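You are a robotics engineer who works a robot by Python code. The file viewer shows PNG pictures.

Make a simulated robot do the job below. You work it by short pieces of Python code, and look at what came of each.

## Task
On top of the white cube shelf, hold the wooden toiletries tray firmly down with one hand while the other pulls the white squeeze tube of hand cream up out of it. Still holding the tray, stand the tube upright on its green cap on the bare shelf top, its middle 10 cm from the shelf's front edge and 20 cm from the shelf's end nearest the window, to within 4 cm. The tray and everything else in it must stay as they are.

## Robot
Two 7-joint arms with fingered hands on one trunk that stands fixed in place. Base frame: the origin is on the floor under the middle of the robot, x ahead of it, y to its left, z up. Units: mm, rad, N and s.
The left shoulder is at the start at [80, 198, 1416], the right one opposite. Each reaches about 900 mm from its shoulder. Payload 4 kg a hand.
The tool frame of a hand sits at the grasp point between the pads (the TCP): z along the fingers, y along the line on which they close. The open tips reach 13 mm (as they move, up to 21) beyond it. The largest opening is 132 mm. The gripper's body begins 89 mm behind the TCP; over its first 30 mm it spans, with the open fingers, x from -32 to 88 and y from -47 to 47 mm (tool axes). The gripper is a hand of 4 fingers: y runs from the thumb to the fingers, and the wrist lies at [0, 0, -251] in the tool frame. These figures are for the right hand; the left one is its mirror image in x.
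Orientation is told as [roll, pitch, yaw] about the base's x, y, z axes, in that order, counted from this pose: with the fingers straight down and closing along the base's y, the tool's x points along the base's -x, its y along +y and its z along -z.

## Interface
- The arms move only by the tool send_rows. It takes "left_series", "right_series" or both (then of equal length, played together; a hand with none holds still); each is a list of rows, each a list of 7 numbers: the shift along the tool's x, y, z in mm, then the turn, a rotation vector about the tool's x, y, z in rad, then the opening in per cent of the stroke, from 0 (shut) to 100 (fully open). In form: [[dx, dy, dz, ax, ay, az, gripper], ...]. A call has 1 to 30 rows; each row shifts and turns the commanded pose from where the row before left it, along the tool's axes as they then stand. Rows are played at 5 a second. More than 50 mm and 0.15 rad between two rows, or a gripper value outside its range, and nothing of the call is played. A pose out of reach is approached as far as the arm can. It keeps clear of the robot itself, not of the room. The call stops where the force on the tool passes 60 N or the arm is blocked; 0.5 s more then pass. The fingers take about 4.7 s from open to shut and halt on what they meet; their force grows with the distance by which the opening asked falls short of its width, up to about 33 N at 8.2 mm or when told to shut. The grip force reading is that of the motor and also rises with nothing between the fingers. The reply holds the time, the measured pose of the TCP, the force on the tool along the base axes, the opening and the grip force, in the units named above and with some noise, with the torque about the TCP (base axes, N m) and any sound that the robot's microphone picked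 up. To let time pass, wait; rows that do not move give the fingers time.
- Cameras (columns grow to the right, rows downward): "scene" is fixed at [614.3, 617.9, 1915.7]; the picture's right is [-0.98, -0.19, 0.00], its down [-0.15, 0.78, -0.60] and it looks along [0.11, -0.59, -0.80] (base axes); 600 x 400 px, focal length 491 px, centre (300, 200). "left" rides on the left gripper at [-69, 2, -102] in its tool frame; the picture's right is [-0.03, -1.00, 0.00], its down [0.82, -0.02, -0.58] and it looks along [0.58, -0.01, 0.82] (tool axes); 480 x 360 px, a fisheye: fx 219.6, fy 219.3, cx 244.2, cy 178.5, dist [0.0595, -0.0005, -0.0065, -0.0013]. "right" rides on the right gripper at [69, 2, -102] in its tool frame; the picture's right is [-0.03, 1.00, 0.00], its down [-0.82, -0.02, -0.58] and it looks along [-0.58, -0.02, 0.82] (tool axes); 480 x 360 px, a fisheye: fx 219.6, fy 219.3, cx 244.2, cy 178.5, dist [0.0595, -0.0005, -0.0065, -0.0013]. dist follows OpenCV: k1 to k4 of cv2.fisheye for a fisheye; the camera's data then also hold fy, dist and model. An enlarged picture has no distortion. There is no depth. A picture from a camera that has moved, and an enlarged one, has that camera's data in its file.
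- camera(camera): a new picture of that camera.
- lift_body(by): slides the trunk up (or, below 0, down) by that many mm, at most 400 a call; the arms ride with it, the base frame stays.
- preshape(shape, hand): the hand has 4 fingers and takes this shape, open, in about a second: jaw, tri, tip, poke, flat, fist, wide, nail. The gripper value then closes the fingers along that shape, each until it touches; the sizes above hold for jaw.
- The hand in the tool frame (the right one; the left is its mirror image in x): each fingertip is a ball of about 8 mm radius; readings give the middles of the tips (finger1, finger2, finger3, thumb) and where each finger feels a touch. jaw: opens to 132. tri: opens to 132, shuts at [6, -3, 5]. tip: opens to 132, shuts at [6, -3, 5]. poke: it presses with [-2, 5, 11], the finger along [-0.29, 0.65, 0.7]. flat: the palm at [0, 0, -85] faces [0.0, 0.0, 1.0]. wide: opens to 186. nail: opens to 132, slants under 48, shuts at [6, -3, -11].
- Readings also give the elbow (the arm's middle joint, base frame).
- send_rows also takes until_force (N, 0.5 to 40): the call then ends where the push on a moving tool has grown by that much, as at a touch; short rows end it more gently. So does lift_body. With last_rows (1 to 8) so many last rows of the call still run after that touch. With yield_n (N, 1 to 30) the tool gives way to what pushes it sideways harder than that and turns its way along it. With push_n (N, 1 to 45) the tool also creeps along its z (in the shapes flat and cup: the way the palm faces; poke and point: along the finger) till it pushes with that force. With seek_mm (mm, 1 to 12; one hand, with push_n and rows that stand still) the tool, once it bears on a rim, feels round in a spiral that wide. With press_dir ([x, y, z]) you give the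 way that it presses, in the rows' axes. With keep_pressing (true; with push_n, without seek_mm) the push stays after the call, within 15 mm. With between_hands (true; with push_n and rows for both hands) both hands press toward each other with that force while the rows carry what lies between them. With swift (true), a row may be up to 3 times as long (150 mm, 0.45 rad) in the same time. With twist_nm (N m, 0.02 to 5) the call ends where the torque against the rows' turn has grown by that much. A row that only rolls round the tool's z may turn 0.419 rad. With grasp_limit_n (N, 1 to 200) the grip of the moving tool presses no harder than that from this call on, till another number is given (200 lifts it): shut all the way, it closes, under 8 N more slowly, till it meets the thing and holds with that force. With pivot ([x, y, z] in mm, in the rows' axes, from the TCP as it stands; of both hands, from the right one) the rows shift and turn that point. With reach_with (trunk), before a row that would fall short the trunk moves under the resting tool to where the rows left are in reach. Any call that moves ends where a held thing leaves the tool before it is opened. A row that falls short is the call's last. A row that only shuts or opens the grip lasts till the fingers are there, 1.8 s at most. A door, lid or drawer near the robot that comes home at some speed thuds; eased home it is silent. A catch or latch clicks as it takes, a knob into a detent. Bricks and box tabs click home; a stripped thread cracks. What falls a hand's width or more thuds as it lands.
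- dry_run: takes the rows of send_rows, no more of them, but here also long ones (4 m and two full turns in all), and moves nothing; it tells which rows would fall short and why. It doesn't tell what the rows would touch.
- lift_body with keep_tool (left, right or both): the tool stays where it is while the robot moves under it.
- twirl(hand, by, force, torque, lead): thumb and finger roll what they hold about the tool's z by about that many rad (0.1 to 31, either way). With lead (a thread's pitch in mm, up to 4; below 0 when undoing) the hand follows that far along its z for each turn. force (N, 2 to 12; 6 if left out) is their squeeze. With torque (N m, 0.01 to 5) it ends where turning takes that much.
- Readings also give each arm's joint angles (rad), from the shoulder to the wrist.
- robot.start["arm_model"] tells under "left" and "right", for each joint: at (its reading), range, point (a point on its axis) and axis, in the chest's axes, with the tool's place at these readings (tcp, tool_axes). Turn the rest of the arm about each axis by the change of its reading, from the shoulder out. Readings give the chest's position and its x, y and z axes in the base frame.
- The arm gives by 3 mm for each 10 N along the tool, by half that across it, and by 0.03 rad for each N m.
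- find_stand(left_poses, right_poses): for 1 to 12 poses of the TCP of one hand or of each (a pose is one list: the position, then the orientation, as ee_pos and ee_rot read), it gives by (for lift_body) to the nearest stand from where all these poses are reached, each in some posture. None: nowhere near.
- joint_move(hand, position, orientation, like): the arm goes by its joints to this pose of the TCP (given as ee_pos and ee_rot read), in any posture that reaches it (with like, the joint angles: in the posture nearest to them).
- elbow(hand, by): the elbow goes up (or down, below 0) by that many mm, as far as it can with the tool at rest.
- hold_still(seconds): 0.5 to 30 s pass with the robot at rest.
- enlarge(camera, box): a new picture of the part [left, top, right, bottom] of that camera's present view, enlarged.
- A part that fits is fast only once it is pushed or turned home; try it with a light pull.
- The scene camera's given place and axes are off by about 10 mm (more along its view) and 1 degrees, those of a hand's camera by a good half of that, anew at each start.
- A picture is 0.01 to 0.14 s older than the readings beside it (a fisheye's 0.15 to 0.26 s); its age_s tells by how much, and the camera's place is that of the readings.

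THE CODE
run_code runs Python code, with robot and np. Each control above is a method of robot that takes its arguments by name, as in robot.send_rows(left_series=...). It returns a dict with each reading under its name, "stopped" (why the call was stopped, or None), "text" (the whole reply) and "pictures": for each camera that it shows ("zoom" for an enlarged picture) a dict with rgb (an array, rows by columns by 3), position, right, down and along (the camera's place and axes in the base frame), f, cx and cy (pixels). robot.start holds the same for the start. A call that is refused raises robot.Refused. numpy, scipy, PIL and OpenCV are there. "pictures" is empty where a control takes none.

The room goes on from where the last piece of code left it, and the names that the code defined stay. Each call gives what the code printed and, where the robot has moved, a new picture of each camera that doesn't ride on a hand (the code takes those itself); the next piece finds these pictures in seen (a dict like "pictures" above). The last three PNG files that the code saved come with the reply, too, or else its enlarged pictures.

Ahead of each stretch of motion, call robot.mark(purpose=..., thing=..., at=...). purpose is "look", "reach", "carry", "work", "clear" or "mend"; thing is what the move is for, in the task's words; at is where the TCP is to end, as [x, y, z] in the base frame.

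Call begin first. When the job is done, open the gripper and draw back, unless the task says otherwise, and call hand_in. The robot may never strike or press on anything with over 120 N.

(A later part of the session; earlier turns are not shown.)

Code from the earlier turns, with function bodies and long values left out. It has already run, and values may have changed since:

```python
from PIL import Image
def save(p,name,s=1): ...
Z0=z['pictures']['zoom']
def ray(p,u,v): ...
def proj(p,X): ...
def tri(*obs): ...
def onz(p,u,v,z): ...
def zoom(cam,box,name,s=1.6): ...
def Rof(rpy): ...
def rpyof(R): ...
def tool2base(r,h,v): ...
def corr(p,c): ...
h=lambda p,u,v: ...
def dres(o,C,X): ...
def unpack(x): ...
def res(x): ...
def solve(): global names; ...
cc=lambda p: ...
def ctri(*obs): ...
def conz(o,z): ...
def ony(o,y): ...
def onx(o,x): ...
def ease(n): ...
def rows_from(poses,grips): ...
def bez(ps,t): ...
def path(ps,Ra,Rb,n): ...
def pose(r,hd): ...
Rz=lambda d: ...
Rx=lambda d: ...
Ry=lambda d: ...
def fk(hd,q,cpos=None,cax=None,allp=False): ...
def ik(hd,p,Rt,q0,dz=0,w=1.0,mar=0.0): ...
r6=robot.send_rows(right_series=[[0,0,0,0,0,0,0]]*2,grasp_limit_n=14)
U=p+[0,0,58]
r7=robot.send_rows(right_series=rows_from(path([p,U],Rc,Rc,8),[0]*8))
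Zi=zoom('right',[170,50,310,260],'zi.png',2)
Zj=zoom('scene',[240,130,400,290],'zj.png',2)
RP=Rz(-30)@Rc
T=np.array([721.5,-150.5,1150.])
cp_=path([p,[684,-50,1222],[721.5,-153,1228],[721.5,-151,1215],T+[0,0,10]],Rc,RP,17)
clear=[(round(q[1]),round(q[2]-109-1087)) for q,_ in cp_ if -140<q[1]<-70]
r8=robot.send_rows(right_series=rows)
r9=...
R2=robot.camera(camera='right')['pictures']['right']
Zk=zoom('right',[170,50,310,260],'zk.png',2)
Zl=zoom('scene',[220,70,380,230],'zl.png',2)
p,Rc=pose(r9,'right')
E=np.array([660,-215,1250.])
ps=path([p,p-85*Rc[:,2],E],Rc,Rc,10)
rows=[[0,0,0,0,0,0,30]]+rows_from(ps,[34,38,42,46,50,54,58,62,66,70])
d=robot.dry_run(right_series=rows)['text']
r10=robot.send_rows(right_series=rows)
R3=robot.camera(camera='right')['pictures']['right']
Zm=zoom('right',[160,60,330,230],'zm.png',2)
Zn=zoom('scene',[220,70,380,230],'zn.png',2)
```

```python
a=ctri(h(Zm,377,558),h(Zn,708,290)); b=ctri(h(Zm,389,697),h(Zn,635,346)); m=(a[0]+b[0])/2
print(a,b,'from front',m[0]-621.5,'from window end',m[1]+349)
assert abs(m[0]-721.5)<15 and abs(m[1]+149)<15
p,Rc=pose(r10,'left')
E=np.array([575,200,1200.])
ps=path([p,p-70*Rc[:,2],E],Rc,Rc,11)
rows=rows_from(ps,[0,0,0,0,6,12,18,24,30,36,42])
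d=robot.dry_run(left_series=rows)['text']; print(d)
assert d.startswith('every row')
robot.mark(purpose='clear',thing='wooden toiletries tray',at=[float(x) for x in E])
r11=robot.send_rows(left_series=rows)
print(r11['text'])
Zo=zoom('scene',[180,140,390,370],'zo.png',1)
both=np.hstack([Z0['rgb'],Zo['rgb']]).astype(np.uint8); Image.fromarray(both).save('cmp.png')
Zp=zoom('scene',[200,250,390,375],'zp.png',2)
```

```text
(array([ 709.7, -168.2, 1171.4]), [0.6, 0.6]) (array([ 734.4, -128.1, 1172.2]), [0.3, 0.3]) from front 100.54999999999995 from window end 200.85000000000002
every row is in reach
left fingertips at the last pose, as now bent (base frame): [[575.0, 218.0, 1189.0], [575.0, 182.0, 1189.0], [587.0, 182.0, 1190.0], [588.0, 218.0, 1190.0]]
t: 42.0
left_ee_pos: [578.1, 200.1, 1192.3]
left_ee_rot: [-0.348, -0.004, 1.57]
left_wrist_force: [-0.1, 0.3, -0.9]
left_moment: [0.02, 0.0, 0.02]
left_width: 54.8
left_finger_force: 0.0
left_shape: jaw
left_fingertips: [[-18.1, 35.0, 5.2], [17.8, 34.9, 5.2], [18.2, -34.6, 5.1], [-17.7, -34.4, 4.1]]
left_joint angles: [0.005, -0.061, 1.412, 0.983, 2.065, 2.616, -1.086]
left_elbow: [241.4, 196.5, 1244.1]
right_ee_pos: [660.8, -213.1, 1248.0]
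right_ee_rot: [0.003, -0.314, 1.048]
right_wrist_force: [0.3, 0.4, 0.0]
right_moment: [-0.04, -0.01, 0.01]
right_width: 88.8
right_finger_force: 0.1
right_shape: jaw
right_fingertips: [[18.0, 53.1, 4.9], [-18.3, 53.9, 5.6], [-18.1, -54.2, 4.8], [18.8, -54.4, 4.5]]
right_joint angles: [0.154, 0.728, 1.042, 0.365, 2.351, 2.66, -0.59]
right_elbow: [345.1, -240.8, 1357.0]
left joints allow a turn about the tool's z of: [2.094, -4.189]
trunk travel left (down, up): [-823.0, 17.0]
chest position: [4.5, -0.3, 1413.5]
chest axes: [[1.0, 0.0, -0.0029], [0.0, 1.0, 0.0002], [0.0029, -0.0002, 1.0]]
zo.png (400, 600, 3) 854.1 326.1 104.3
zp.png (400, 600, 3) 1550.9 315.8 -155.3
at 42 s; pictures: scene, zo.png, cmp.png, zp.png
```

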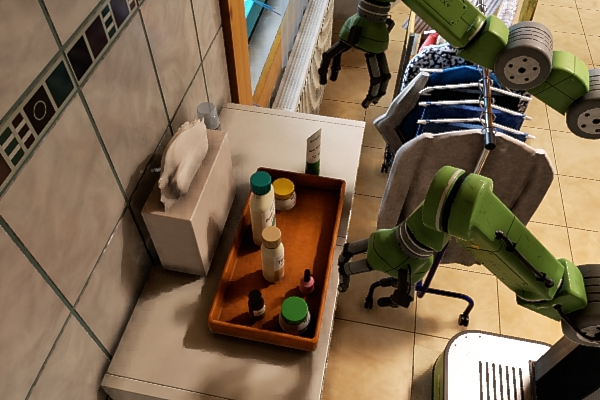

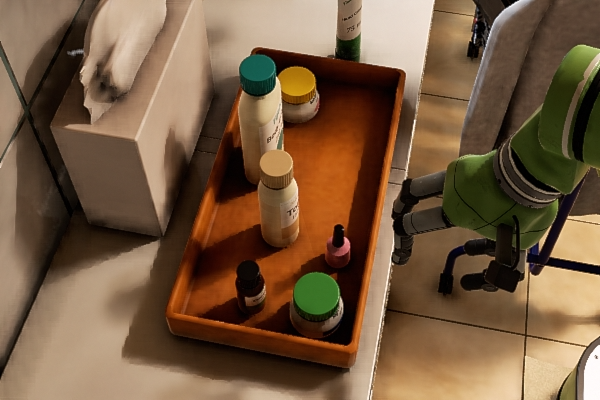

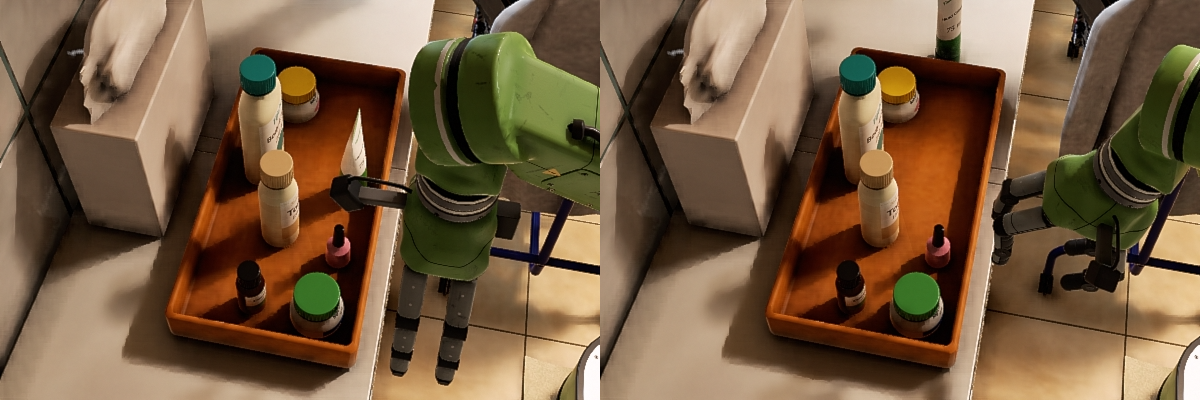

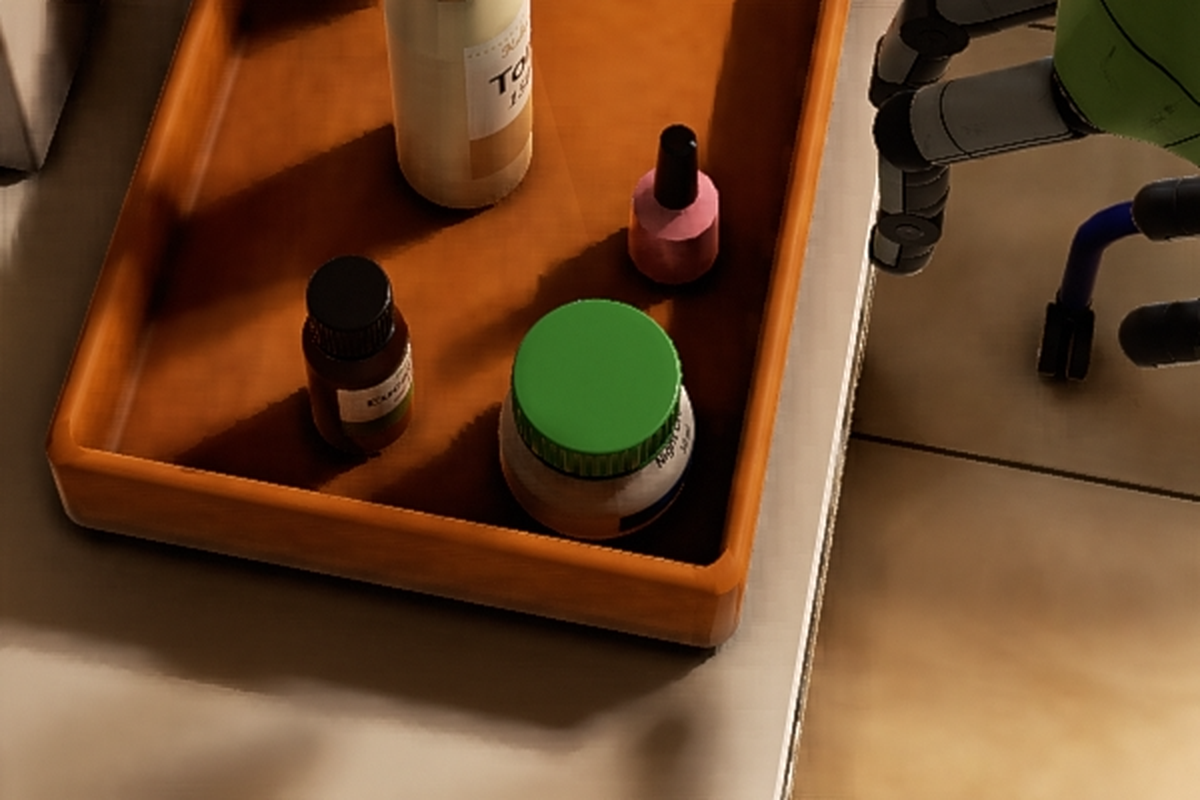

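Request:
hand_in()

```text
Handed in.
```

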